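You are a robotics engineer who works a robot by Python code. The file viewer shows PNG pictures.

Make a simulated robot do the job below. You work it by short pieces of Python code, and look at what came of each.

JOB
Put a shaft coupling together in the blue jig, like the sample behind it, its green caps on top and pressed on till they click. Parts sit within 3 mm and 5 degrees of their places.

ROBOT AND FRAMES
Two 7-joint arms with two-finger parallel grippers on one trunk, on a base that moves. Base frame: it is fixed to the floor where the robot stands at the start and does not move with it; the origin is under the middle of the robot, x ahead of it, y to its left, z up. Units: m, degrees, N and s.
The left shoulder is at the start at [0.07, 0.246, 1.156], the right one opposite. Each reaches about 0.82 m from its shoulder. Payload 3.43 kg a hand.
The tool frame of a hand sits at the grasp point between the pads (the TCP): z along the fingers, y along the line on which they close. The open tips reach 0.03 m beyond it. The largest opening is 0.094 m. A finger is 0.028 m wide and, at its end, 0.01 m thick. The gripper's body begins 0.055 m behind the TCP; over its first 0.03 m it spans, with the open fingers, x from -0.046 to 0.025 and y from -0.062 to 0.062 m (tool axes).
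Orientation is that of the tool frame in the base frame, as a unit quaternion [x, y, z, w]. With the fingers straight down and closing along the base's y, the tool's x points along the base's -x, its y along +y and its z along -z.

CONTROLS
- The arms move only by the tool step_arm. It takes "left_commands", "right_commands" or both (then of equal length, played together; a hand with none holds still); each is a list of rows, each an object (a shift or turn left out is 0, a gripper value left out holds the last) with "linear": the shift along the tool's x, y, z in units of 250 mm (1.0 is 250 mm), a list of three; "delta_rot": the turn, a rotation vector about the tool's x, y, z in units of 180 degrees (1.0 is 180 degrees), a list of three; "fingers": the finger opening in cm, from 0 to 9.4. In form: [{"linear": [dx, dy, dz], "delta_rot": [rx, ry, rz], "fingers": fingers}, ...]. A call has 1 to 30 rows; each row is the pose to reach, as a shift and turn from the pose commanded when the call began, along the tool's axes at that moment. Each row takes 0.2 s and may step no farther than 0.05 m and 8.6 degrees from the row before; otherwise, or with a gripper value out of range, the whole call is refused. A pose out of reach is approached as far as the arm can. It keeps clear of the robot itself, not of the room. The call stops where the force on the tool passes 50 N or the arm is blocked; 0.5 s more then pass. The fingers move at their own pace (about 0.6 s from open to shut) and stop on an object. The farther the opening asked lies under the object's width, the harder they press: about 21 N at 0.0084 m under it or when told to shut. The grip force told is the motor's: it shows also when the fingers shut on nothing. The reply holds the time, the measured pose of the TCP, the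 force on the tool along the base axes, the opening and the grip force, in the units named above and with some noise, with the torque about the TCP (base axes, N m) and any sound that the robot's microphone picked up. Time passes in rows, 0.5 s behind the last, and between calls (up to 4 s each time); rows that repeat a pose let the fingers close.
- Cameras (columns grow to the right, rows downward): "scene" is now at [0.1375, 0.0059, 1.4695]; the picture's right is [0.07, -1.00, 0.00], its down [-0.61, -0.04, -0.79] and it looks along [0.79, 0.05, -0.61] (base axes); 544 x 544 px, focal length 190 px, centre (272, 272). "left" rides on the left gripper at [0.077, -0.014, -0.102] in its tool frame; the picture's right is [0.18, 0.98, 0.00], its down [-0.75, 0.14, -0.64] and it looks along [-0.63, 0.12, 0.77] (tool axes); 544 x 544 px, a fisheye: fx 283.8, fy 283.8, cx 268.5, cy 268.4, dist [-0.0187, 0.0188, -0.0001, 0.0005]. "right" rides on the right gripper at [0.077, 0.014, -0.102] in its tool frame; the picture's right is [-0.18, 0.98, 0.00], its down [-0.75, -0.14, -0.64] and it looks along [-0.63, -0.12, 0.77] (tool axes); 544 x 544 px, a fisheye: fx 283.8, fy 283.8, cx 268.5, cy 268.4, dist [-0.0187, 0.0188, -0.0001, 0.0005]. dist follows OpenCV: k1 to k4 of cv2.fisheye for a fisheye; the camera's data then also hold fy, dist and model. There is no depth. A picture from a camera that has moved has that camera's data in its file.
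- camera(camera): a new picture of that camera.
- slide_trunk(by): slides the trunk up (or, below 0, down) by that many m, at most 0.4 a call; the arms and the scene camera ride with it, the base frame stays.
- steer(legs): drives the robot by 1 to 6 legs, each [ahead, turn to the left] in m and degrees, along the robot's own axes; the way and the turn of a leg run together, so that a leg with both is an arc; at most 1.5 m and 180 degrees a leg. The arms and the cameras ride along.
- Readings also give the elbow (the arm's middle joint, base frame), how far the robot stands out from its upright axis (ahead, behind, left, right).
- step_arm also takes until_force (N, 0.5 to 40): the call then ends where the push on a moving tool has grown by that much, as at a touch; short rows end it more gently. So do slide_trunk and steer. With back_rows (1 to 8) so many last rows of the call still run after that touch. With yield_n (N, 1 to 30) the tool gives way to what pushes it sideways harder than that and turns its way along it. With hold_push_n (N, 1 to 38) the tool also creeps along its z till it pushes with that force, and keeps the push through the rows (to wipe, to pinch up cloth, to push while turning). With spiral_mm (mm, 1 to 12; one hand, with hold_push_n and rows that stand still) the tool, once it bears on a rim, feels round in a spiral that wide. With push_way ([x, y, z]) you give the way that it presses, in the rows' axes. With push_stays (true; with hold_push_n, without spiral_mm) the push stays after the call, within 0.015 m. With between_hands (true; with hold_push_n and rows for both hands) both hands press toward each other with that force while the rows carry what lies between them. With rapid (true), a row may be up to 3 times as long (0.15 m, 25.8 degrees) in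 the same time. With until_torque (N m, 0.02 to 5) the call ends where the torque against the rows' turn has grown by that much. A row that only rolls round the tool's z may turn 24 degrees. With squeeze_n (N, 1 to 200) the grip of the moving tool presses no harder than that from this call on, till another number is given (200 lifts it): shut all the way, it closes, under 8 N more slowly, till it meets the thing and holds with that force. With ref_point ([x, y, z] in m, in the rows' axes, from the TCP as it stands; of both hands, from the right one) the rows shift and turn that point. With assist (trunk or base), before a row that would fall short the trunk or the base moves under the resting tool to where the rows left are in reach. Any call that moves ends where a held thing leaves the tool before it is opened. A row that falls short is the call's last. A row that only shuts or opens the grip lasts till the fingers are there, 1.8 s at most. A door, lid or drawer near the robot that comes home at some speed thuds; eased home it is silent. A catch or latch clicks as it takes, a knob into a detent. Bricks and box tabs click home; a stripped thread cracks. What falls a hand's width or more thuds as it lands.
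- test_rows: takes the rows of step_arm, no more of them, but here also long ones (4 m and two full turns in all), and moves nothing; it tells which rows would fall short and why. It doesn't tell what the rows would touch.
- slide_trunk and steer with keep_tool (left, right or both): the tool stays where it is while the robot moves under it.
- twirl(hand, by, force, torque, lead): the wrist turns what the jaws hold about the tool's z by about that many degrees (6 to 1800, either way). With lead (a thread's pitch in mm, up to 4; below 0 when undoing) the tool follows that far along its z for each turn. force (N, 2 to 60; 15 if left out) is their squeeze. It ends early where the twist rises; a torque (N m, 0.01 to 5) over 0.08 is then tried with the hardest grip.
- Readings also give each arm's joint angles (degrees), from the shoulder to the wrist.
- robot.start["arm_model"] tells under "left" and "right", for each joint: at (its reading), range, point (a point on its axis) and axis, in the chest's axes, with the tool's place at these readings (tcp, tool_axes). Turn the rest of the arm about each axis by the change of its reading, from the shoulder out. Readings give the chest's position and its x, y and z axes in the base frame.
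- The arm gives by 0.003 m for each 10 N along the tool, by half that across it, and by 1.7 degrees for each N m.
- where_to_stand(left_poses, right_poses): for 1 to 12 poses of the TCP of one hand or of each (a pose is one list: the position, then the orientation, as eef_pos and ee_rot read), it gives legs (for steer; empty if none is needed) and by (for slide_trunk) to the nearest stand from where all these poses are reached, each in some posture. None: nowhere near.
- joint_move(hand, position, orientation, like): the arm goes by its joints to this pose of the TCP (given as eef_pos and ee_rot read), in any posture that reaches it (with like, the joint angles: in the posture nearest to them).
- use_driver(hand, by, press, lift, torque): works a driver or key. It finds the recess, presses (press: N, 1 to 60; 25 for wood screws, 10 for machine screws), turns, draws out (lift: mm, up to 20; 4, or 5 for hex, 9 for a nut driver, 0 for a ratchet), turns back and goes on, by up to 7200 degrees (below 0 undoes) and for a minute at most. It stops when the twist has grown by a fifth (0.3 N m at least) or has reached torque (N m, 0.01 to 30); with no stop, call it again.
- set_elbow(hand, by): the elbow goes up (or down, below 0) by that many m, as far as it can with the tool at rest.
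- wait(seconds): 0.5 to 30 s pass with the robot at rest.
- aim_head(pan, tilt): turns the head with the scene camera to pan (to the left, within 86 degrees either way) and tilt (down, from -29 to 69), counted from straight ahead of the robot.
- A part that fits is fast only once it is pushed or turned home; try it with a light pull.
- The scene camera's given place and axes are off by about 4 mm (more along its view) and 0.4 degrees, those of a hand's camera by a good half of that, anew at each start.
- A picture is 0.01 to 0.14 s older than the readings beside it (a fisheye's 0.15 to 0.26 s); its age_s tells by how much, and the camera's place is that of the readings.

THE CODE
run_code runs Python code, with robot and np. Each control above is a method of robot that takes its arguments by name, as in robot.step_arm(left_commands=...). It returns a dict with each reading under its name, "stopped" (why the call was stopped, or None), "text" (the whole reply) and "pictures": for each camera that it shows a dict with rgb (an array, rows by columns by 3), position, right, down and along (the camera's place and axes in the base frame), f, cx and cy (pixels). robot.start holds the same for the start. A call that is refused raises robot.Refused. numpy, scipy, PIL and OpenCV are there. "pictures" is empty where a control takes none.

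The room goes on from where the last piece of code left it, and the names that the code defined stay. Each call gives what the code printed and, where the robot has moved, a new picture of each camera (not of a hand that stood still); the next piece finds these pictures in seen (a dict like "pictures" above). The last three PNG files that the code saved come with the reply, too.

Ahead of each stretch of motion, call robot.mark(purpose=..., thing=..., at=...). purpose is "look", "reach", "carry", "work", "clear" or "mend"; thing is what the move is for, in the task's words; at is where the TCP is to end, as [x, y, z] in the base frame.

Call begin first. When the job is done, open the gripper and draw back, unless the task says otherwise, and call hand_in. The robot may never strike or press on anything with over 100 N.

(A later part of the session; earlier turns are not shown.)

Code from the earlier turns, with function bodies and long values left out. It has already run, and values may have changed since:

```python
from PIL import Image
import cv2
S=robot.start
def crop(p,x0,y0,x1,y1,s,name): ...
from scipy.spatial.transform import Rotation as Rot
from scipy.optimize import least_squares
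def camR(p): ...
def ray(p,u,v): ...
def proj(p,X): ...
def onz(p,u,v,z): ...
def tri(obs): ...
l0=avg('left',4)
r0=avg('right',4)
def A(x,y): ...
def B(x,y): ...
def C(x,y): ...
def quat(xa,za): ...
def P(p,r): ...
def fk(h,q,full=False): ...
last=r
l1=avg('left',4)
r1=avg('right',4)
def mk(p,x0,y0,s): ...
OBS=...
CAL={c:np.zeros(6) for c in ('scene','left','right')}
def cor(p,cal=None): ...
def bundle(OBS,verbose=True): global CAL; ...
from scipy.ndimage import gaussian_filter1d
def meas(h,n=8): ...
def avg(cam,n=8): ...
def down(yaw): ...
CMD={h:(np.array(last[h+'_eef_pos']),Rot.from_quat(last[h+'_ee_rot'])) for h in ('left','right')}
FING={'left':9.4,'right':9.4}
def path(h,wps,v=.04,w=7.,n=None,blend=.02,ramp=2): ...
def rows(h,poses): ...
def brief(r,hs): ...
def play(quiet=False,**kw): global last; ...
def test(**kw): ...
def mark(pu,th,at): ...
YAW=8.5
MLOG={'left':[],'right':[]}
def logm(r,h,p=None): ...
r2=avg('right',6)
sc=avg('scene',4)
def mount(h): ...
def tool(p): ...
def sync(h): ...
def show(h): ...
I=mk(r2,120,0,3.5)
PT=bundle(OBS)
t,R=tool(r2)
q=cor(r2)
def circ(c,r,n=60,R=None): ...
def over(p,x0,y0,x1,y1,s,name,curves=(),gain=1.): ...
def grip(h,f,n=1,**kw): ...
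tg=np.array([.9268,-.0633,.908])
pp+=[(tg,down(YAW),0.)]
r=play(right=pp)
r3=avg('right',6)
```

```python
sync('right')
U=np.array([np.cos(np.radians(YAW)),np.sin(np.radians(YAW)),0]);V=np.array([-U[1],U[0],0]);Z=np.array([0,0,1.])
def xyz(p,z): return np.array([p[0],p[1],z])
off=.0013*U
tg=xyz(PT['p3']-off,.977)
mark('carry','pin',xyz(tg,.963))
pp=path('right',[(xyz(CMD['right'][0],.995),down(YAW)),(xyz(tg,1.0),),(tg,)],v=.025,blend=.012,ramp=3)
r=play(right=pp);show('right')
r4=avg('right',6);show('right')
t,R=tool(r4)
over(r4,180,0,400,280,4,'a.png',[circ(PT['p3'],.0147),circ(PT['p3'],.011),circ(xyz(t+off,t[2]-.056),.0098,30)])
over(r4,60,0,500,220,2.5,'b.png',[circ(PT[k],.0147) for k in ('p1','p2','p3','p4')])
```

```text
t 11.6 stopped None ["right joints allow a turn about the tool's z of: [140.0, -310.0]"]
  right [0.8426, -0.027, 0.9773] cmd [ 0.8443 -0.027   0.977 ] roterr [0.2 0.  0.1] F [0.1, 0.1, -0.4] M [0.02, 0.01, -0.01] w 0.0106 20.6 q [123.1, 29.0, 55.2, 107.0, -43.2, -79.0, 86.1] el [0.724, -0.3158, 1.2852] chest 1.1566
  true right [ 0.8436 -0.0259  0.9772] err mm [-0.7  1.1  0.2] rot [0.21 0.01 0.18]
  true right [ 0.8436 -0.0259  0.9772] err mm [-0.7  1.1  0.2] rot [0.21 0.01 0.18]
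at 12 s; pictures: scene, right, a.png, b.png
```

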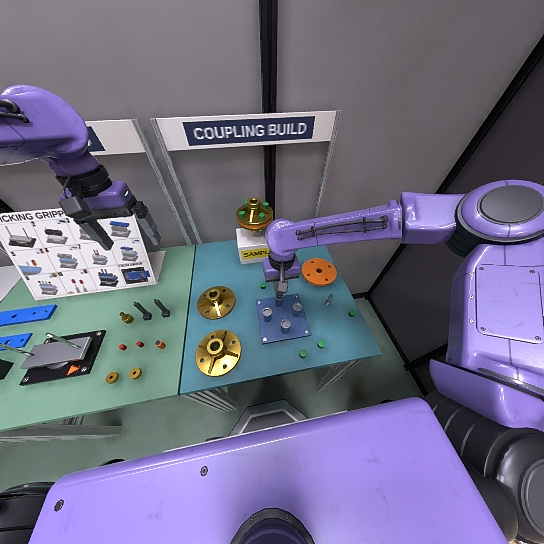

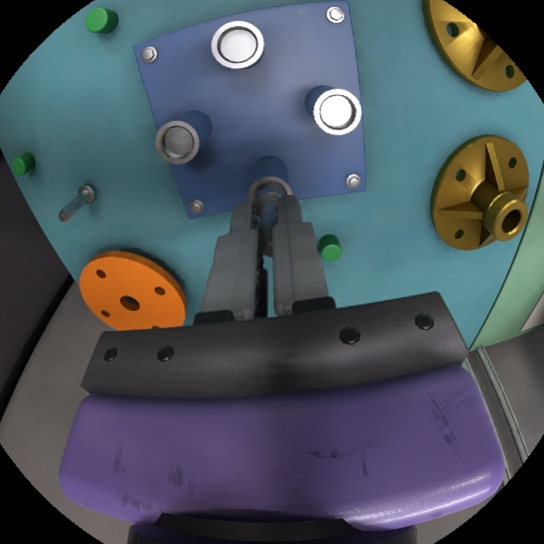

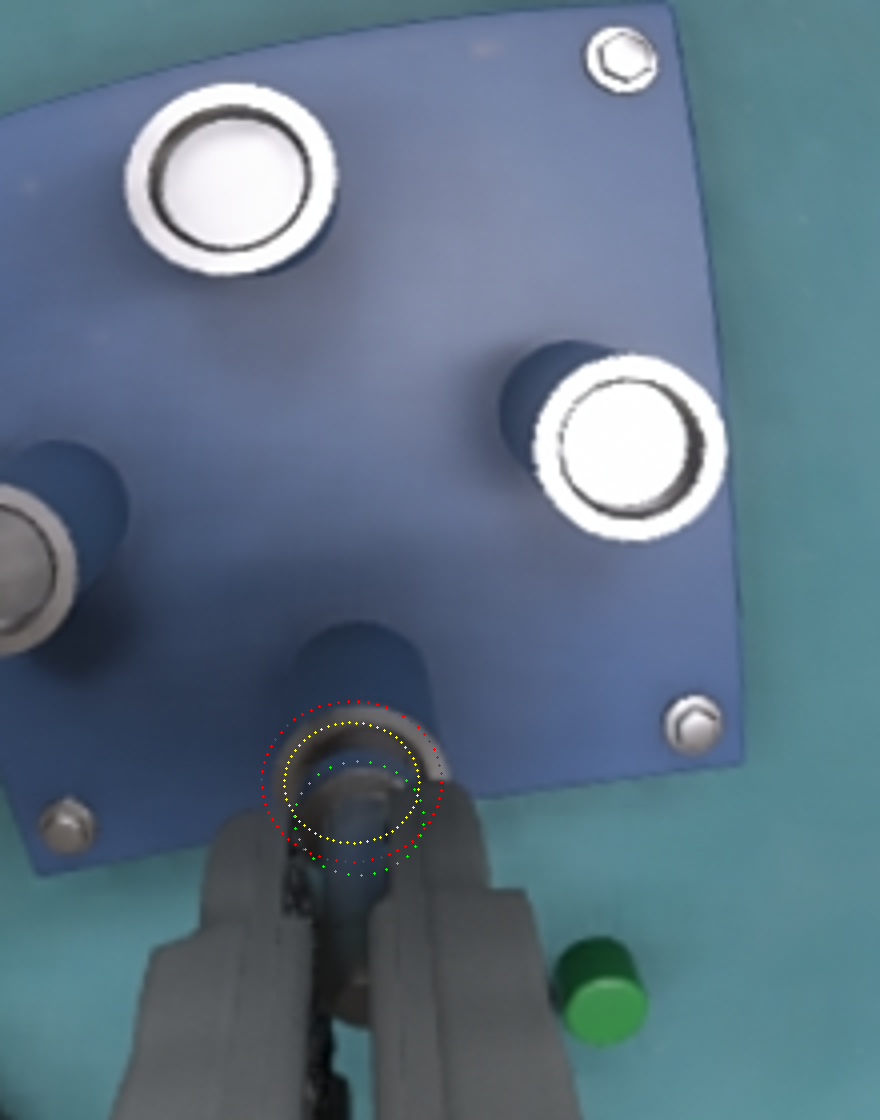

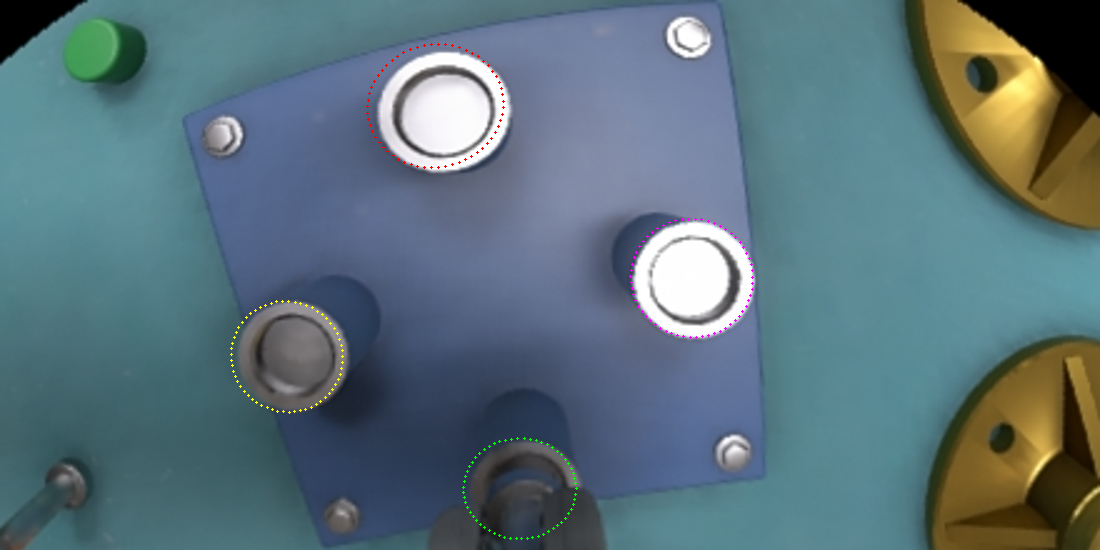

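```python
J=mk(r3,180,0,4);K=mk(r4,180,0,4);L=mk(r4,60,0,2.5)
OBS['s4']+= [J(143,496),K(67,825)];OBS['s3']+=[(r3,460.3,102.3),K(693,725)];OBS['s2']+=[K(621,60)];OBS['s1']+=[L(222,135)]
OBS['p1']+=[K(231,179)];OBS['p4']+=[K(630.5,447)];OBS['p2']+=[L(294,355.5)];OBS['p3']+=[(r3,*(proj(cor(r3),PT['p3'])[0]+[-.3,0])),K(360,783)]
OBS['cap4']+=[K(604,1010),(r3,421,212)];OBS['cap1']+=[L(93,51)];OBS['h2b']+=[L(1001,437)];OBS['h1c']+=[L(981,74)]
import inspect
def bundle(OBS,verbose=True,keys=None):
    global CAL,DP
    names=[n for n in OBS if len(OBS[n])>1];X0=np.array([tri([(cor(p),u,v) for p,u,v in OBS[n]])[0] for n in names])
    pics={}
    for i,n in enumerate(names):
        for p,u,v in OBS[n]: pics.setdefault(id(p),[p,[],[]]);pics[id(p)][1].append(i);pics[id(p)][2].append((u,v))
    pl=list(pics.values());cams=['scene','left','right']
    sig=np.r_[.003,.003,.005,[.005]*3,[.0015,.0015,.0025,.003,.003,.003]*2]
    groups=[[names.index(k) for k in g] for g in (['p1','p2','p3','p4'],['s1','s2','s3','s4'],['cap1','cap2','cap3','cap4'],['d0','d1','d2','d3','d4'],['h1','h2'])]
    def res(x):
        cal={c:x[6*i:6*i+6] for i,c in enumerate(cams)};d=x[18:18+6*len(pl)].reshape(-1,6);X=x[18+6*len(pl):].reshape(-1,3)
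        out=[x[:18]/sig,(d/np.r_[[.0008]*3,[.0018]*3]).ravel()]+[(X[g,2]-X[g,2].mean())/.0002 for g in groups]
        for k,(p,idx,uv) in enumerate(pl):
            q=cor0(p,cal[p['cam']]+d[k]);out.append(((proj(q,X[idx])-uv)/.35).ravel())
        return np.concatenate(out)
    x0=np.r_[np.concatenate([CAL[c] for c in cams]),np.zeros(6*len(pl)),X0.ravel()]
    s=least_squares(res,x0,loss='soft_l1',f_scale=2,x_scale=.003)
    CAL={c:s.x[6*i:6*i+6] for i,c in enumerate(cams)}
    for k,(p,_,_) in enumerate(pl): p['d']=s.x[18+6*k:24+6*k]
    X=dict(zip(names,s.x[18+6*len(pl):].reshape(-1,3)))
    print('rms',np.sqrt(np.mean(s.fun**2)),CAL)
    for n in (keys or names): print(n,X[n])
    return X
def cor0(p,c):
    R=camR(p);q=dict(p);U_,_,Vt=np.linalg.svd(R);R=U_@Vt
    q['position']=np.array(p['position'])+R@c[:3];q['right'],q['down'],q['along']=(R@Rot.from_rotvec(c[3:]).as_matrix()).T;return q
def cor(p): return cor0(p,CAL[p['cam']]+p.get('d',0))
def toolc(p): return tool(cor0(p,p.get('d',np.zeros(6))))
PT=bundle(OBS)
for p in (r2,r3,r4): t,R=toolc(p);print(t,(R*down(YAW).inv()).as_rotvec(degrees=True))
JC=np.mean([PT[k] for k in ('p1','p2','p3','p4')],0);print(JC,[(np.linalg.norm(PT[k]-JC),np.degrees(np.arctan2(*(PT[k]-JC)[1::-1]))%90) for k in ('p1','p2','p3','p4')])
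t,R=toolc(r4)
over(r4,230,160,310,270,10,'a.png',[circ(PT['p3'],.0145),circ(PT['p3'],.011),circ(xyz(t+off,t[2]-.056),.0098,30),circ(xyz(t+off,t[2]-.061),.0098,30),circ(xyz(t+off,t[2]-.010),.003,12)],gain=1.6)
```

```text
rms 11.819878736571194 {'scene': array([ 0.0009,  0.0011, -0.0005, -0.0029, -0.0007, -0.0039]), 'left': array([ 0.0018,  0.0015, -0.0022, -0.0013, -0.0016, -0.0008]), 'right': array([-0.001 , -0.0007,  0.0025, -0.0003, -0.0025, -0.0014])}
cap1 [ 0.6749 -0.094   0.8629]
cap2 [ 0.7002 -0.1513  0.8631]
cap3 [ 0.8026 -0.2786  0.863 ]
cap4 [0.9267 0.0288 0.8631]
p1 [ 0.7478 -0.042   0.9066]
p2 [ 0.8045 -0.0839  0.9066]
p3 [ 0.8463 -0.0276  0.9065]
p4 [0.7896 0.0145 0.9066]
s1 [ 0.7394 -0.1124  0.8613]
s2 [0.7199 0.0222 0.8613]
s3 [0.854  0.042  0.8613]
s4 [ 0.8742 -0.0925  0.8612]
d0 [ 0.9824 -0.1942  0.8745]
d1 [ 0.9369 -0.2144  0.8745]
d2 [ 1.0033 -0.2409  0.8745]
d3 [ 1.0286 -0.175   0.8745]
d4 [ 0.9626 -0.1487  0.8745]
tA [0.9787 0.0028 0.8992]
tB [ 1.0081 -0.0751  0.8988]
tC [ 0.9283 -0.0644  0.8982]
tD [ 0.8535 -0.2084  0.8938]
hA [0.9786 0.0026 0.8546]
hB [ 1.0081 -0.0755  0.8536]
hC [ 0.927  -0.0646  0.8531]
hD [ 0.8509 -0.207   0.8534]
h1 [0.6866 0.1617 0.9037]
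h2 [0.8634 0.1971 0.9037]
h1a [0.6624 0.2055 0.8596]
h1b [0.6447 0.1371 0.8582]
h1c [0.7127 0.1189 0.8591]
h1d [0.7316 0.1869 0.8591]
h2a [0.8191 0.2191 0.858 ]
h2b [0.8409 0.1518 0.859 ]
h2c [0.9076 0.1751 0.8609]
h2d [0.8858 0.2416 0.8597]
c1 [ 0.6752 -0.3352  0.8443]
c2 [0.5833 0.2537 0.8441]
sm0 [1.1171 0.0542 1.0996]
sm1 [1.076  0.0262 1.0732]
sm2 [1.0887 0.0963 1.0742]
[ 0.9279 -0.0606  0.9424] [-0.2413 -0.0749  0.0315]
[ 0.9258 -0.0661  0.908 ] [ 0.1664 -0.0369  0.1271]
[ 0.8426 -0.0268  0.9792] [0.1926 0.0865 0.0665]
[ 0.7971 -0.0348  0.9066] [(np.float64(0.0497761063691236), np.float64(8.403105605444154)), (np.float64(0.049689985660839306), np.float64(8.601578119591323)), (np.float64(0.04976682644941576), np.float64(8.219754648781006)), (np.float64(0.04984920697863638), np.float64(8.589990427305594))]
at 12 s; pictures: a.png
```

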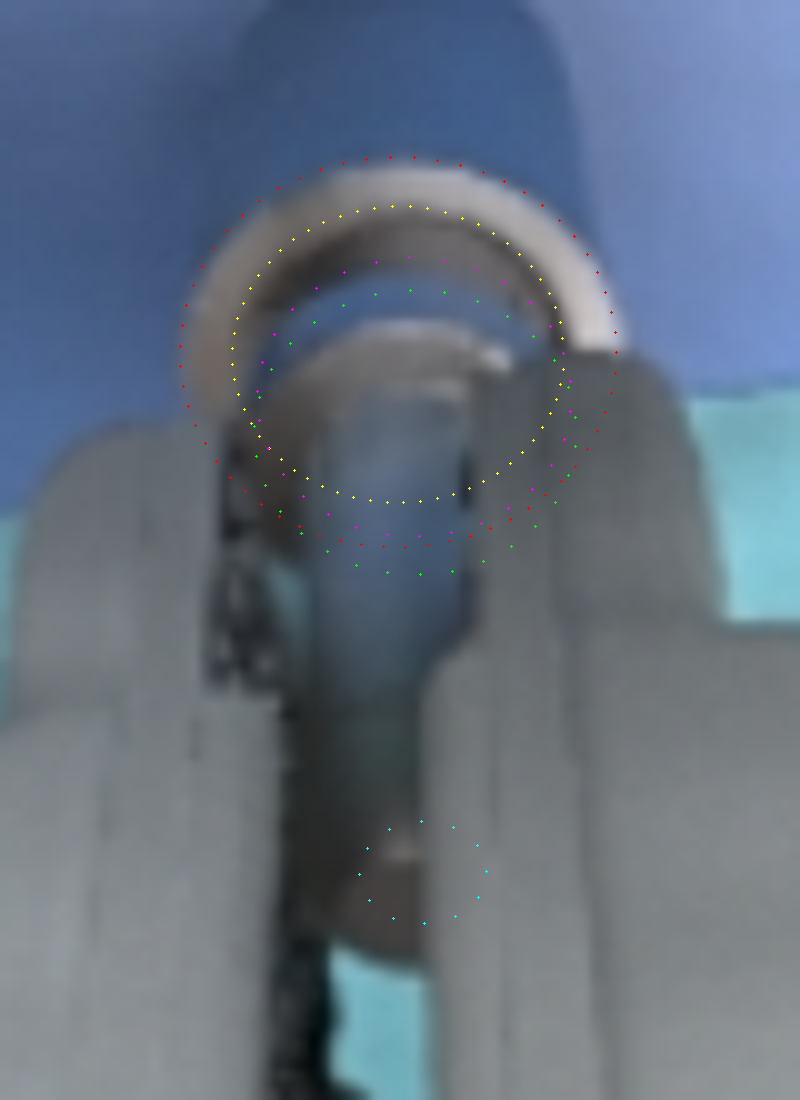

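```python
OBS['cap2'].append(OBS['cap1'].pop());OBS['p3'].pop()
PT=bundle(OBS,keys=['p1','p2','p3','p4','hA','hB','hC','hD','tA','tB','tC','cap1','cap2','c1','c2'])
for p in (r2,r3,r4): t,R=toolc(p);print(t,(R*down(YAW).inv()).as_rotvec(degrees=True))
def intool(p,uv,z):
    t,R=toolc(p);o,d=ray(cor(p),*uv);o=R.inv().apply(o-t);d=R.inv().apply(d);return o+d*(z-o[2])/d[2]
print([intool(r2,I(*xy)[1:],.03) for xy in [(388,724),(633,680)]])
M_=mk(r4,230,160,10)
print('pin top',intool(r4,M_(410,910)[1:],.009),'head front',intool(r4,M_(412,322)[1:],.055),intool(r4,M_(412,272)[1:],.061))
t3,R3=toolc(r3);print('pin in tool by map',R3.inv().apply(PT['hC']-t3),R3.inv().apply(PT['tC']-t3))
t,R=toolc(r4);print('cup in tool',R.inv().apply(PT['p3']-t))
over(r4,230,160,310,270,10,'a.png',[circ(PT['p3'],.0145),circ(PT['p3'],.011),circ(t+R.apply([-.002,0,.055]),.009,30),circ(t+R.apply([-.002,0,.061]),.0095,30),circ(t+R.apply([-.002,0,.009]),.003,12)],gain=1.6)
c=PT['hC']
over(r2,235,155,300,225,14,'b.png',[circ(xyz(c,.847),.0095,40),circ(xyz(c,.855),.0095,40),circ(xyz(c,.855),.005,20),circ(xyz(c,.90),.003,20),circ(xyz(c,.897),.005,20)],gain=1.6)
```

```text
rms 0.5823997802545183 {'scene': array([ 0.0006,  0.0014, -0.0006, -0.0023, -0.0006, -0.0037]), 'left': array([ 0.0017,  0.0014, -0.0024, -0.0014, -0.0011, -0.001 ]), 'right': array([-0.0011, -0.0007,  0.0026, -0.0007, -0.0013, -0.0019])}
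p1 [ 0.7481 -0.0423  0.9067]
p2 [ 0.8048 -0.0839  0.9067]
p3 [ 0.8465 -0.0277  0.9067]
p4 [0.7897 0.0144 0.9067]
hA [0.9787 0.0027 0.8547]
hB [ 1.0082 -0.0753  0.8537]
hC [ 0.9272 -0.0645  0.8533]
hD [ 0.8511 -0.2069  0.8533]
tA [0.9788 0.0029 0.8993]
tB [ 1.0082 -0.0749  0.8989]
tC [ 0.9284 -0.0643  0.8983]
cap1 [ 0.6733 -0.0913  0.8635]
cap2 [ 0.7004 -0.1511  0.8635]
c1 [ 0.675  -0.3344  0.8447]
c2 [0.5829 0.2537 0.8449]
[ 0.928  -0.0606  0.9425] [-0.2292 -0.0779  0.0197]
[ 0.9259 -0.066   0.908 ] [ 0.176  -0.0461  0.1387]
[ 0.8427 -0.0269  0.9791] [0.181  0.0729 0.1671]
[array([ 0.0137, -0.0187,  0.03  ]), array([0.0142, 0.0174, 0.03  ])]
pin top [-0.0027 -0.0009  0.009 ] head front [0.0066 0.0011 0.055 ] [0.0073 0.0013 0.061 ]
pin in tool by map [-0.0015  0.0012  0.0548] [-0.0028  0.0013  0.0097]
cup in tool [-0.0036 -0.0017  0.0724]
at 12 s; pictures: a.png, b.png
```

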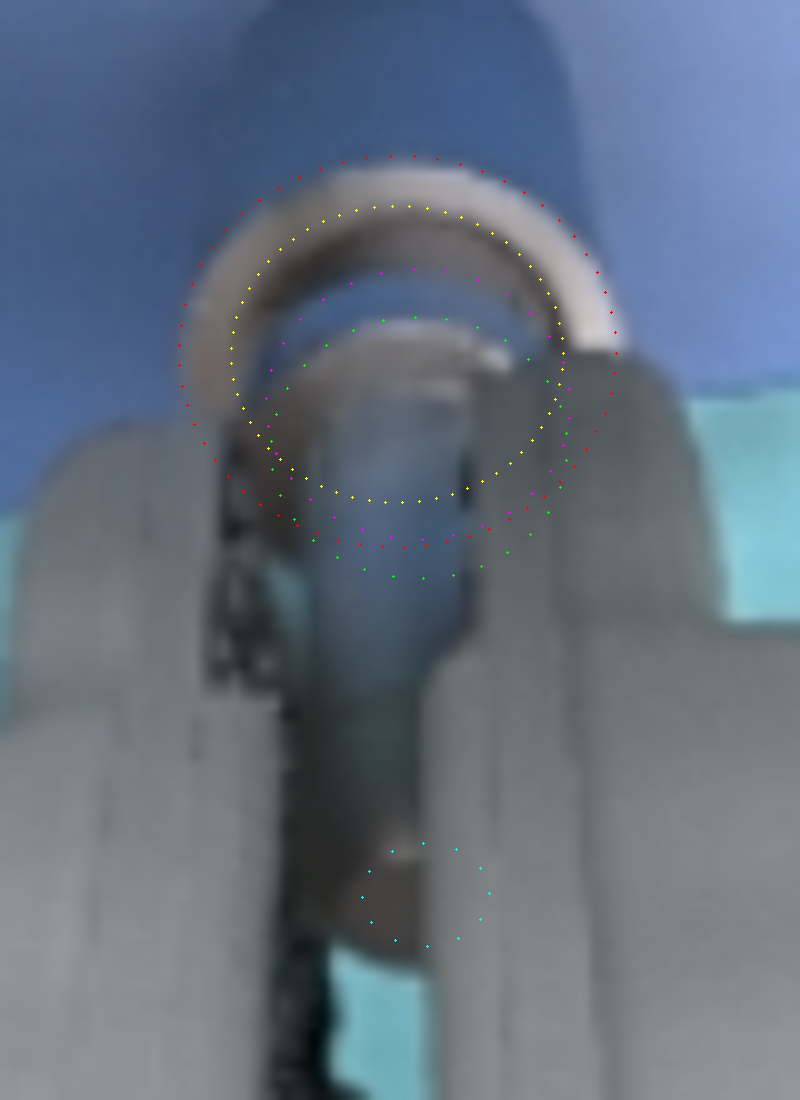

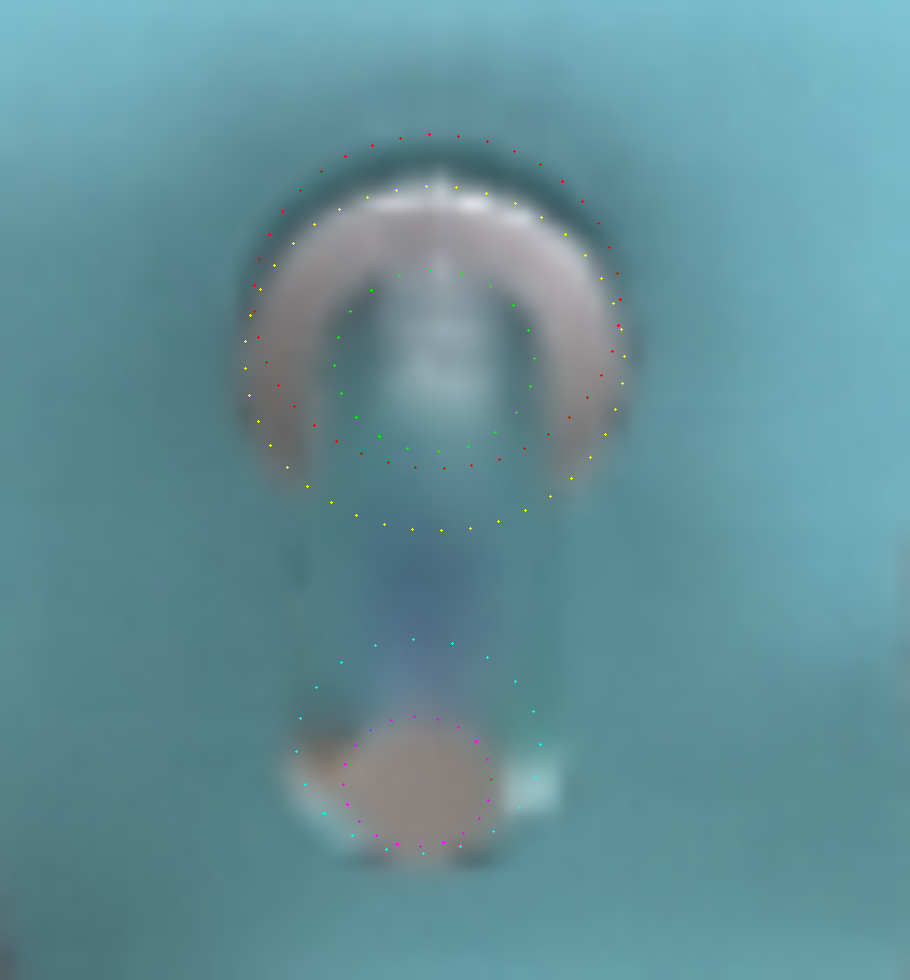

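```python
p0,R0=CMD['right'];tg=p0+R0.apply([-.0014,-.0007,0])
mark('carry','pin',tg-.0195*Z)
pp=[(tg-d*Z,R0,0.) for d in (.004,.008,.012,.015,.018,.020,.022)]
r=play(right=pp,until_force=4);show('right')
r5=avg('right',4)
over(r5,130,0,400,280,4,'a.png',[circ(PT[k],.0145) for k in ('p1','p2','p3','p4')],gain=1.2)
```

```text
t 13.5 stopped stopped in row 7 (right hand): the force on the tool changed by as much as was asked; the commanded pose now lies on the row's line, as far along as the tool got ["right joints allow a turn about the tool's z of: [140.0, -300.0]", "stopped in row 7 (right hand): the force on the tool changed by as much as was asked; the commanded pose now lies on the row's line, as far along as the tool got"]
  right [0.8462, -0.0282, 0.9604] cmd [ 0.8462 -0.0282  0.9604] roterr [0. 0. 0.] F [-0.1, 0.2, -0.3] M [0.0, 0.01, 0.0] w 0.0106 20.8 q [121.6, 28.3, 53.9, 106.5, -45.1, -76.8, 85.3] el [0.7244, -0.3115, 1.2836] chest 1.1565
  true right [ 0.8456 -0.0264  0.9608] err mm [-0.6  1.8  0.4] rot [-0.05 -0.11 -0.04]
at 14 s; pictures: scene, right, a.png
```

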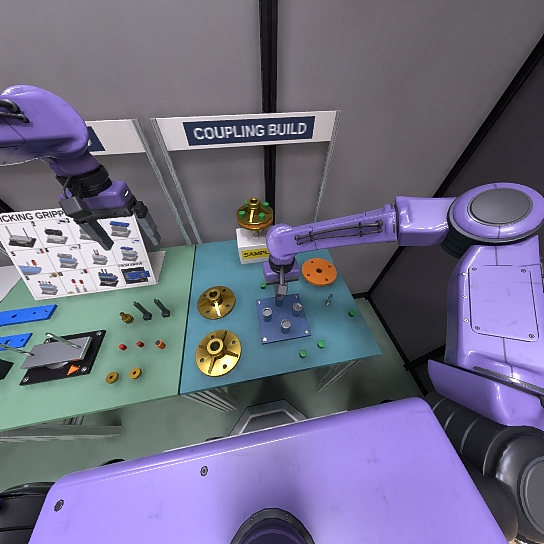

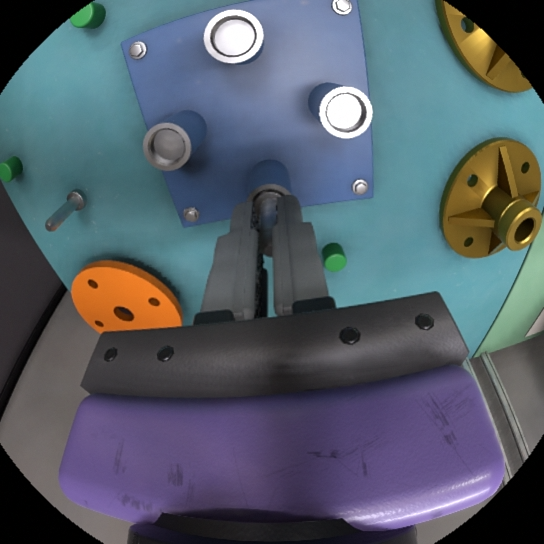

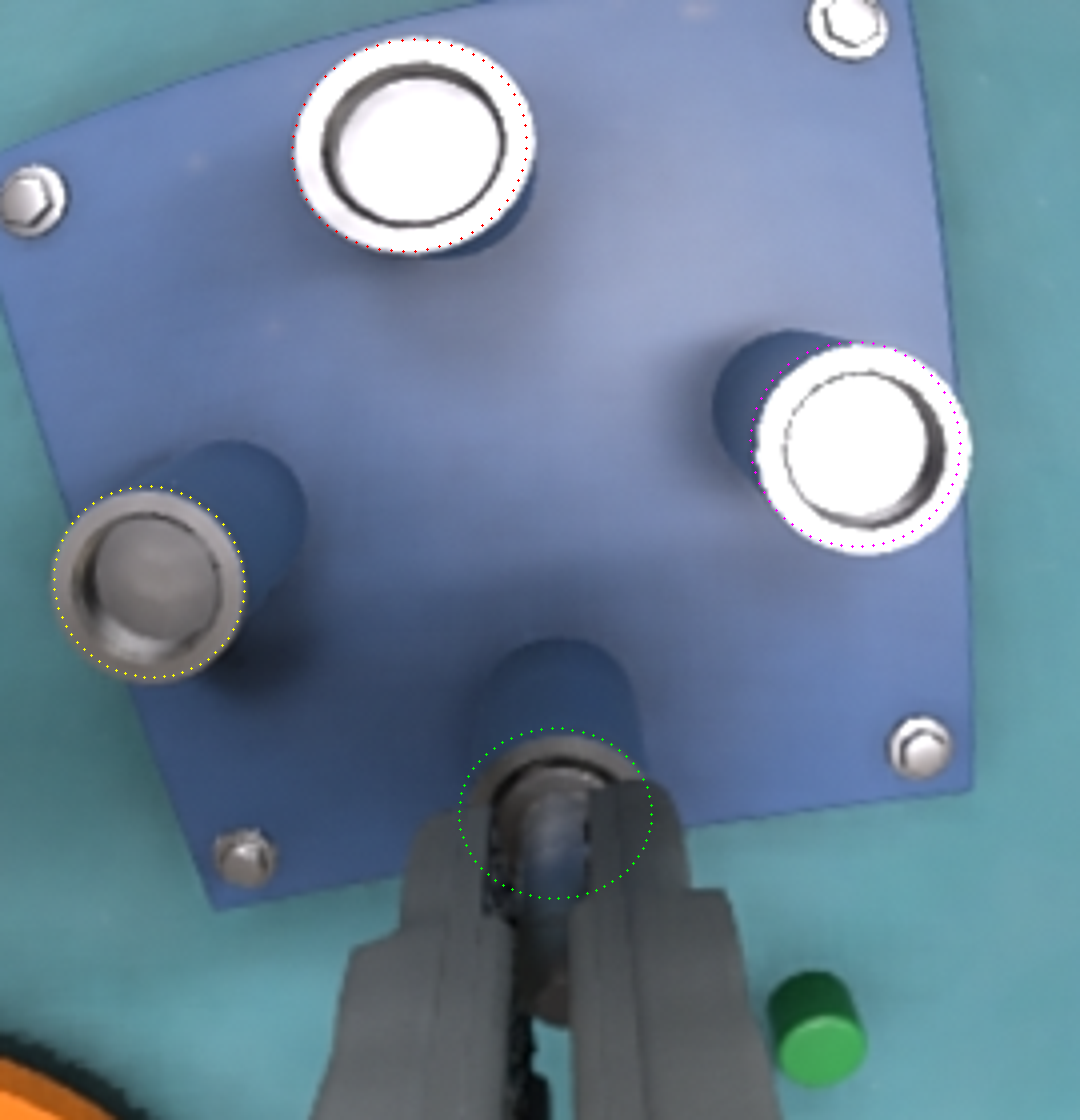

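```python
from scipy.ndimage import map_coordinates
def edgepts(p,q,curve,rng=3.,closed=True,feat=None,sign=0):
    uv=proj(q,curve);tn=np.roll(uv,-1,0)-np.roll(uv,1,0)
    if not closed: tn[0]=tn[1];tn[-1]=tn[-2]
    nn=np.stack([tn[:,1],-tn[:,0]],1);nn/=np.linalg.norm(nn,axis=1)[:,None]
    if closed and np.mean(np.sum(nn*(uv-uv.mean(0)),1))<0: nn=-nn
    s=np.arange(-rng-1,rng+1.01,.25);pts=uv[:,None]+nn[:,None]*s[None,:,None]
    img=np.array(p['rgb'],float) if feat is None else feat[...,None]
    pr=np.stack([map_coordinates(img[...,c],[pts[...,1],pts[...,0]],order=1,mode='nearest') for c in range(img.shape[2])],-1)
    g=gaussian_filter1d(pr,2,axis=1,order=1)*4
    g=np.linalg.norm(g,axis=2) if sign==0 else sign*g.sum(2)
    g=g[:,4:-4];s=s[4:-4];k=g.argmax(1);ok=(k>0)&(k<len(s)-1)&(np.hypot(*(uv-270).T)<315)&(uv.min(1)>3)&(uv.max(1)<540)
    kk=np.clip(k,1,len(s)-2);i=np.arange(len(k));a,b,c=g[i,kk-1],g[i,kk],g[i,kk+1]
    so=s[kk]+.25*np.clip((a-c)/(2*(a-2*b+c)-1e-9),-1,1)
    return uv+nn*so[:,None],nn,b*ok
def hidden(p,X):
    """is X behind the own fingers or body"""
    t,R=tool(p);o=R.inv().apply(p['position']-t);Xt=R.inv().apply(X-t);d=Xt-o;w=p.get('w',.01)/2;hid=np.zeros(len(X),bool)
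    for s in np.linspace(.05,1,60):
        Y=o+d*s;hid|=(abs(Y[:,0])<.017)&(Y[:,2]<.032)&(abs(Y[:,1])>w-.003)&(abs(Y[:,1])<w+.02)
        hid|=(Y[:,0]<.028)&(Y[:,2]<-.05)&(abs(Y[:,1])<.066)
    return hid
def localize(p,curves,thr=8):
    p['d']=np.zeros(6)
    for rng in (4,2.5,1.5):
        XX=[];EE=[];NN=[]
        for c in curves:
            e,n,g=edgepts(p,cor(p),c,rng);ok=(g>thr)&~hidden(p,c);XX+=[c[ok]];EE+=[e[ok]];NN+=[n[ok]]
        XX,EE,NN=map(np.concatenate,(XX,EE,NN))
        f=lambda d:np.r_[d/np.r_[[.0008]*3,[.0018]*3],np.sum((proj(cor0(p,CAL[p['cam']]+d),XX)-EE)*NN,1)/1.]
        s=least_squares(f,p['d'],loss='soft_l1',f_scale=.7,x_scale=.002);p['d']=s.x
    print('  loc n',len(XX),'rms',np.sqrt(np.mean(s.fun[6:]**2)).round(2),'d',np.round(p['d']*1e3,1));return toolc(p)
JIG=lambda:[circ(PT[k],.0145) for k in ('p1','p2','p3','p4')]+[circ(PT[k]-.002*Z,.0068,30) for k in ('s1','s2','s3','s4')]
t,R=localize(r5,JIG());print(t,tg)
def play(quiet=False,**kw):
    global last
    hs=[h for h in ('left','right') if h in kw];pp={h:list(kw.pop(h)) for h in hs};N=max(len(x) for x in pp.values())
    for h in hs: pp[h]+= [pp[h][-1]]*(N-len(pp[h]))
    for a in range(0,N,30):
        r=robot.step_arm(**{h+'_commands':rows(h,pp[h][a:a+30]) for h in hs},**kw);last=r
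        for h in hs:
            seg=pp[h][a:a+30];e=seg[-1];FING[h]=e[2]
            if not r['stopped']: CMD[h]=(e[0],e[1])
            else:
                m=np.array(r[h+'_eef_pos']);c=dict(robot.camera(camera=h)['pictures'][h]);c['cam']=h;m=(m+tool(c)[0])/2
                ch=[CMD[h]]+[s[:2] for s in seg];best=None
                for (a0,Ra),(a1,Rb) in zip(ch,ch[1:]):
                    d=a1-a0;s=np.clip((m-a0)@d/max(d@d,1e-12),0,1);x=a0+s*d
                    if best is None or np.linalg.norm(x-m)<best[0]: best=(np.linalg.norm(x-m),x,Ra*Rot.from_rotvec((Ra.inv()*Rb).as_rotvec()*s))
                CMD[h]=best[1:]
        if r['stopped']: break
    if not quiet or r['stopped']: brief(r,hs)
    return r
def brief(r,hs):
    print('t',r['time_s'],[l for l in r['text'].split('\n') if l.split(':')[0] not in S])
    for h in hs:
        e=(Rot.from_quat(r[h+'_ee_rot'])*CMD[h][1].inv()).as_rotvec(degrees=True)
        print(' ',h,r[h+'_eef_pos'],'cmd',CMD[h][0],'roterr',np.round(e,1),'F',r[h+'_wrist_force'],'M',r[h+'_moment'],'w',r[h+'_gripper_width'],r[h+'_gripper_force'],'q',r[h+'_joint angles'],'el',r[h+'_elbow'],'chest',r['chest position'][2])
def pic(h,n=5):
    p=avg(h,n)
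    if h!='scene': p['w']=last[h+'_gripper_width']
    return p
CMD['right']=(xyz(tg,t[2]),down(YAW))
p0=CMD['right'][0]
mark('clear','pin',p0)
play(right=[(p0,down(YAW),2.6)])
tg=xyz(PT['hA'],.945)
mark('reach','pin',xyz(tg,.908))
pp=path('right',[(xyz(p0,1.015),None,2.8),(xyz(tg-.01*U,1.0),None,3.2),(tg,None,3.2)],v=.03,blend=.012,ramp=3)
r=play(right=pp);show('right')
r6=pic('right');t,R=localize(r6,JIG());print(t)
def pinc(c,z0=.847): return [circ(xyz(c,z0+.008),.0098,40),circ(xyz(c,z0+.0535),.0032,20)]
over(r6,100,0,380,280,4,'a.png',JIG()+pinc(PT['hA'])+pinc(PT['hB'])+pinc(PT['p3'],.899),gain=1.3)
```

```text
loc n 285 rms 0.48 d [-0.9 -1.5  1.8  2.   1.6  0.4]
[ 0.8453 -0.0271  0.9584] [ 0.8458 -0.0275  0.977 ]
t 14.1 ['left_mean force: [-0.16, -0.17, -0.08]', 'right_mean force: [-0.41, -0.13, 0.47]', "right joints allow a turn about the tool's z of: [140.0, -300.0]"]
  right [0.8463, -0.0282, 0.9602] cmd [ 0.8458 -0.0275  0.9584] roterr [0.2 0.  0.1] F [-0.1, -0.3, 0.4] M [-0.01, 0.01, 0.01] w 0.0264 0.1 q [121.6, 28.3, 53.9, 106.5, -45.2, -76.7, 85.3] el [0.7244, -0.3115, 1.2836] chest 1.1565
t 16.8 ["right joints allow a turn about the tool's z of: [140.0, -260.0]"]
  right [0.976, 0.0024, 0.9466] cmd [0.9787 0.0027 0.945 ] roterr [0.1 0.4 0.2] F [-0.1, -0.4, 0.3] M [0.04, -0.03, 0.04] w 0.0325 0.1 q [107.7, 13.5, 56.7, 67.0, -36.4, -85.4, 68.0] el [0.7573, -0.2363, 1.2292] chest 1.1565
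  true right [0.9748 0.0034 0.9466] err mm [-3.9  0.7  1.6] rot [0.1  0.28 0.2 ]
  loc n 42 rms 0.55 d [ 0.1  0.3  2.7 -0.7 -0.9  1. ]
[0.9768 0.0033 0.9448]
at 17 s; pictures: scene, right, a.png
```

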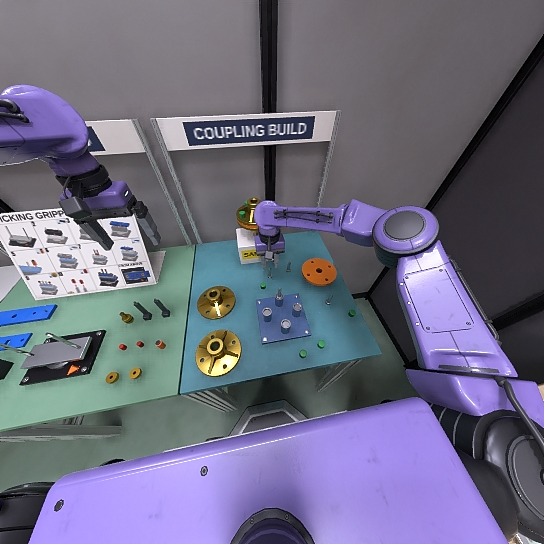

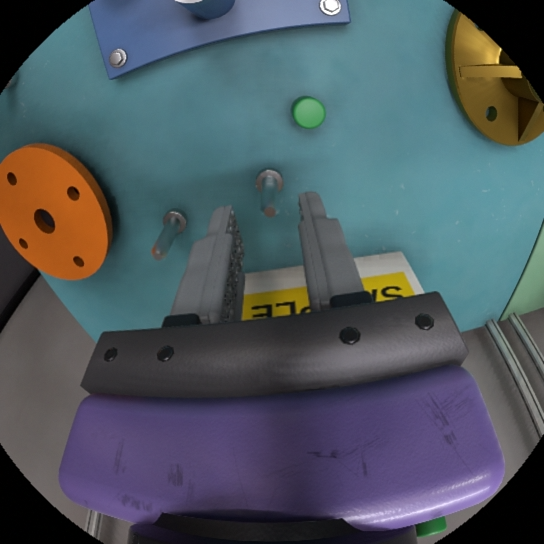

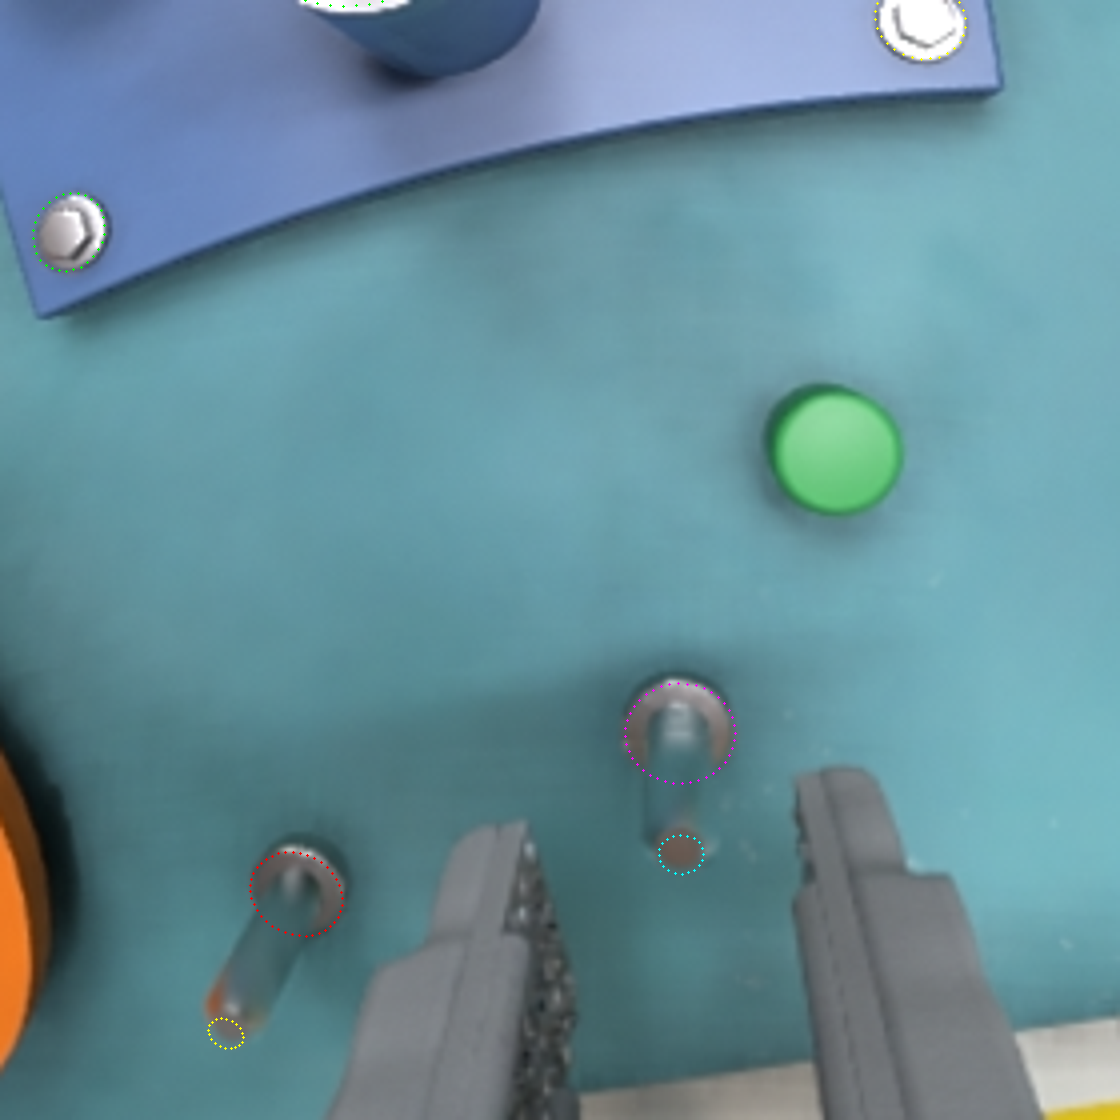

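```python
def pick_pin(dxy,cup,via=None):
    p0=CMD['right'][0];tg=xyz(p0+np.r_[dxy,0],.908);R0=down(YAW)
    mark('reach','pin',tg)
    pp=path('right',[(tg,R0,2.2)],v=.02)+[(tg,R0,0.)]
    r=play(right=pp)
    if not .008<r['right_gripper_width']<.013 or r['stopped']: return None
    h=xyz(PT[cup],.977)
    mark('carry','pin',xyz(h,.959))
    r=play(right=path('right',[(xyz(tg,.998),R0)]+([(via,)] if via is not None else [])+[(xyz(h,1.003),),(h,)],v=.028,blend=.012,ramp=3))
    p=pic('right');t,R=localize(p,JIG());print('tool',t,'cup in tool',R.inv().apply(PT[cup]-t))
    over(p,230,160,310,270,10,'a.png',[circ(PT[cup],.0145),circ(PT[cup],.011),circ(t+R.apply([0,-.0008,.054]),.0095,30),circ(t+R.apply([0,-.0008,.061]),.0098,30),circ(t+R.apply([0,-.0008,.008]),.0032,12)],gain=1.6)
    over(p,100,0,400,300,3.5,'b.png',JIG())
    return p
r7=pick_pin([.0015,0],'p4')
```

```text
t 18.5 ["right joints allow a turn about the tool's z of: [140.0, -250.0]"]
  right [0.9804, 0.0037, 0.9107] cmd [0.9802 0.0027 0.908 ] roterr [-0.   0.3  0.1] F [-0.2, -0.5, 0.4] M [-0.03, 0.04, 0.03] w 0.0104 21.4 q [103.3, 12.6, 56.5, 64.8, -39.8, -82.3, 66.5] el [0.7632, -0.2289, 1.2078] chest 1.1569
t 21.8 ["right joints allow a turn about the tool's z of: [130.0, -320.0]"]
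  right [0.79, 0.0132, 0.9815] cmd [0.7897 0.0144 0.977 ] roterr [-0.   0.3  0.1] F [-0.1, 0.1, 0.3] M [0.04, -0.02, 0.01] w 0.0104 20.9 q [126.2, 22.4, 56.7, 111.9, -41.3, -75.2, 93.6] el [0.7165, -0.2838, 1.3051] chest 1.1567
  loc n 235 rms 0.5 d [-0.7  2.1  0.9  5.5  0.5 -0.5]
tool [0.7911 0.0136 0.9807] cup in tool [0.0004 0.0007 0.074 ]
at 22 s; pictures: scene, right, a.png, b.png
```

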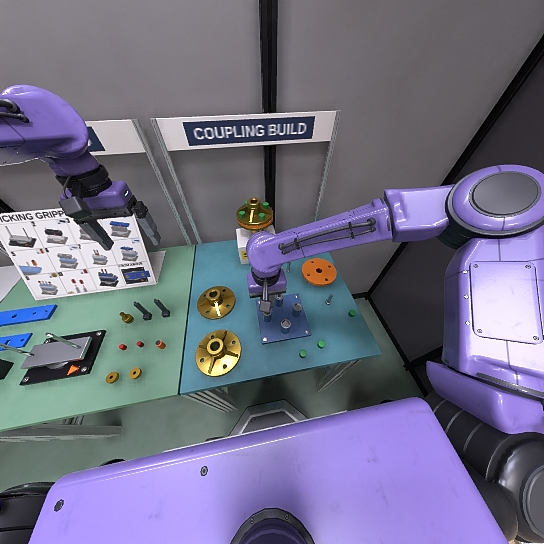

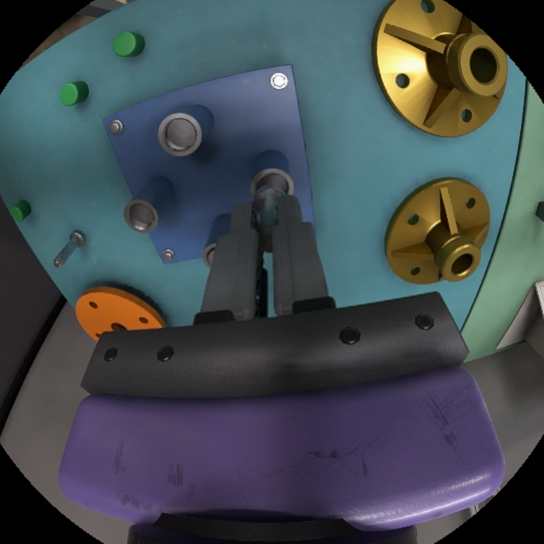

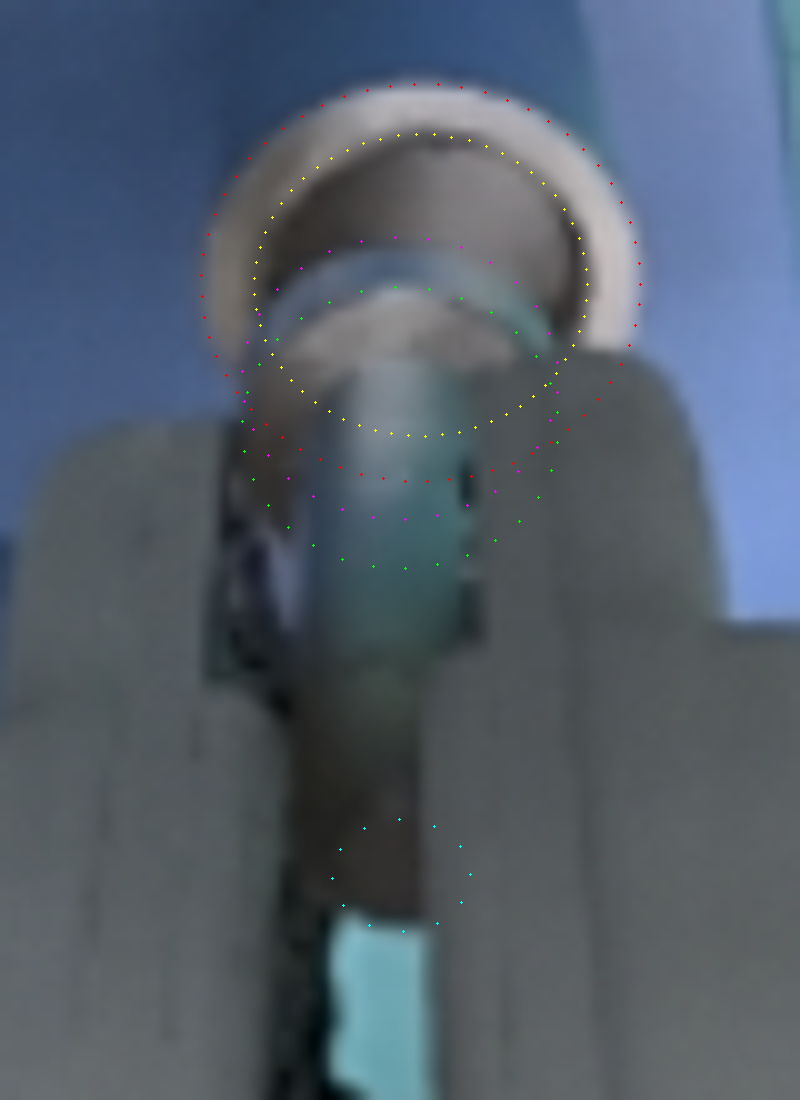

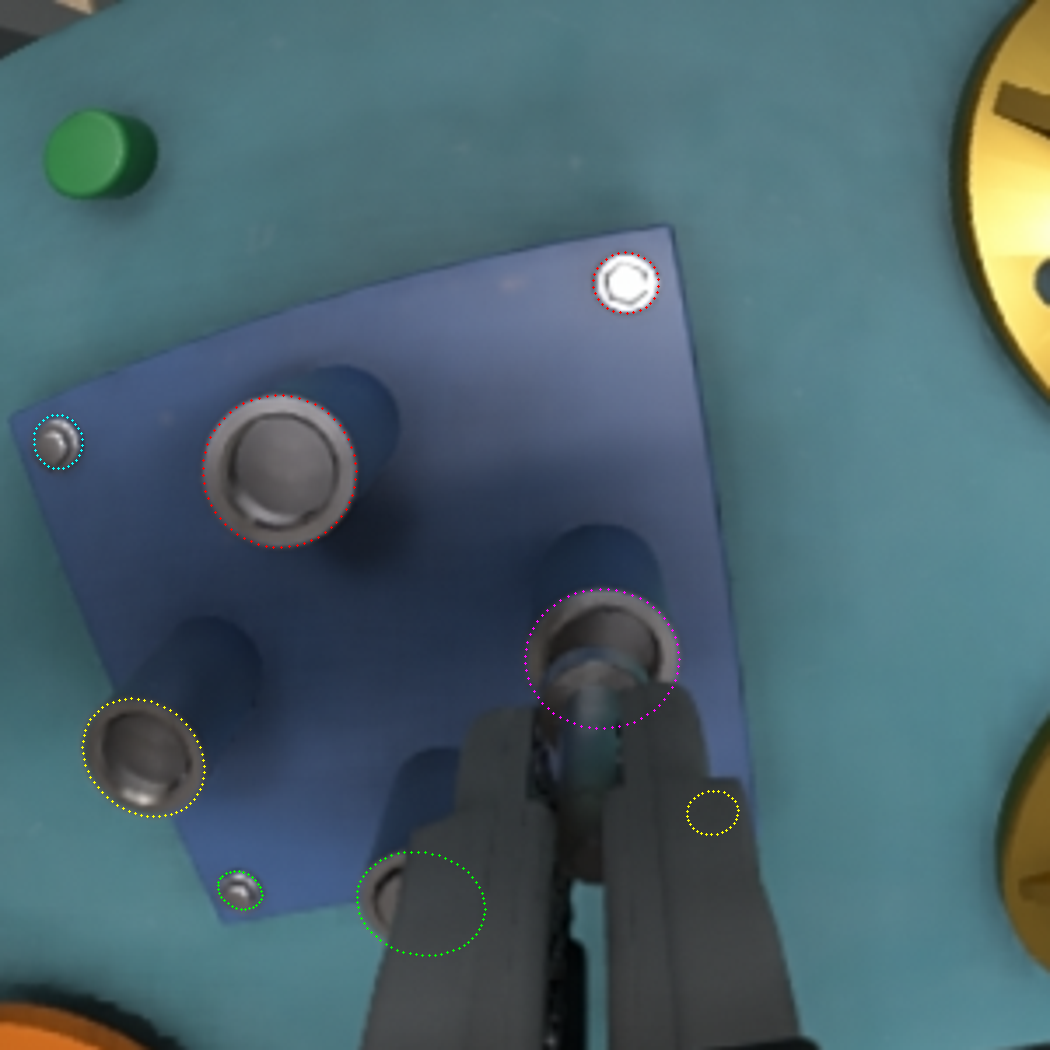

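```python
def set_pin(dt,depth,cup,nxt=None):
    p0,R0=CMD['right'];tg=p0+R0.apply([dt[0],dt[1],0])
    mark('carry','pin',tg-depth*Z)
    pp=[(tg-d*Z,R0,0.) for d in (.004,.009,.014,depth-.004,depth-.001,depth+.001,depth+.003)]
    r=play(right=pp,until_force=4)
    p=pic('right',3);t,R=localize(p,JIG());c=R.inv().apply(PT[cup]-t);print('cup in tool',c)
    over(p,230,160,310,270,6,'b.png',[circ(PT[cup],.0145)],gain=1.6)
    if c[2]>.055: print('NOT DOWN');return p
    p0=CMD['right'][0];mark('clear','pin',p0)
    play(right=[(p0,R0,2.6)],quiet=True)
    if nxt is None: return p
    tg=xyz(PT[nxt],.945);mark('reach','pin',xyz(tg,.908))
    r=play(right=path('right',[(xyz(p0,1.012),None,2.8),(xyz(tg,1.0),None,3.2),(tg,None,3.2)],v=.03,blend=.012,ramp=3))
    p=pic('right');t,R=localize(p,JIG());print('tool',t,'pin',PT[nxt])
    over(p,130,0,410,280,4,'a.png',JIG()+pinc(PT[nxt]),gain=1.3)
    return p
r8=set_pin([.0004,.0012],.0223,'p4','hB')
```

```text
t 23.3 ["right joints allow a turn about the tool's z of: [130.0, -320.0]", "stopped in row 5 (right hand): the force on the tool changed by as much as was asked; the commanded pose now lies on the row's line, as far along as the tool got"]
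  right [0.7878, 0.0167, 0.9684] cmd [0.7892 0.0155 0.9679] roterr [-0.   0.2  0.1] F [0.9, -0.3, -1.3] M [-0.01, -0.03, -0.01] w 0.0104 20.7 q [125.3, 21.3, 55.6, 112.1, -43.2, -72.9, 93.7] el [0.7219, -0.2796, 1.3036] chest 1.1567
  loc n 220 rms 0.51 d [-0.1 -0.8  3.   3.6  3.1  0.6]
cup in tool [-0.0004 -0.0011  0.0575]
NOT DOWN
at 23 s; pictures: scene, right, b.png
```

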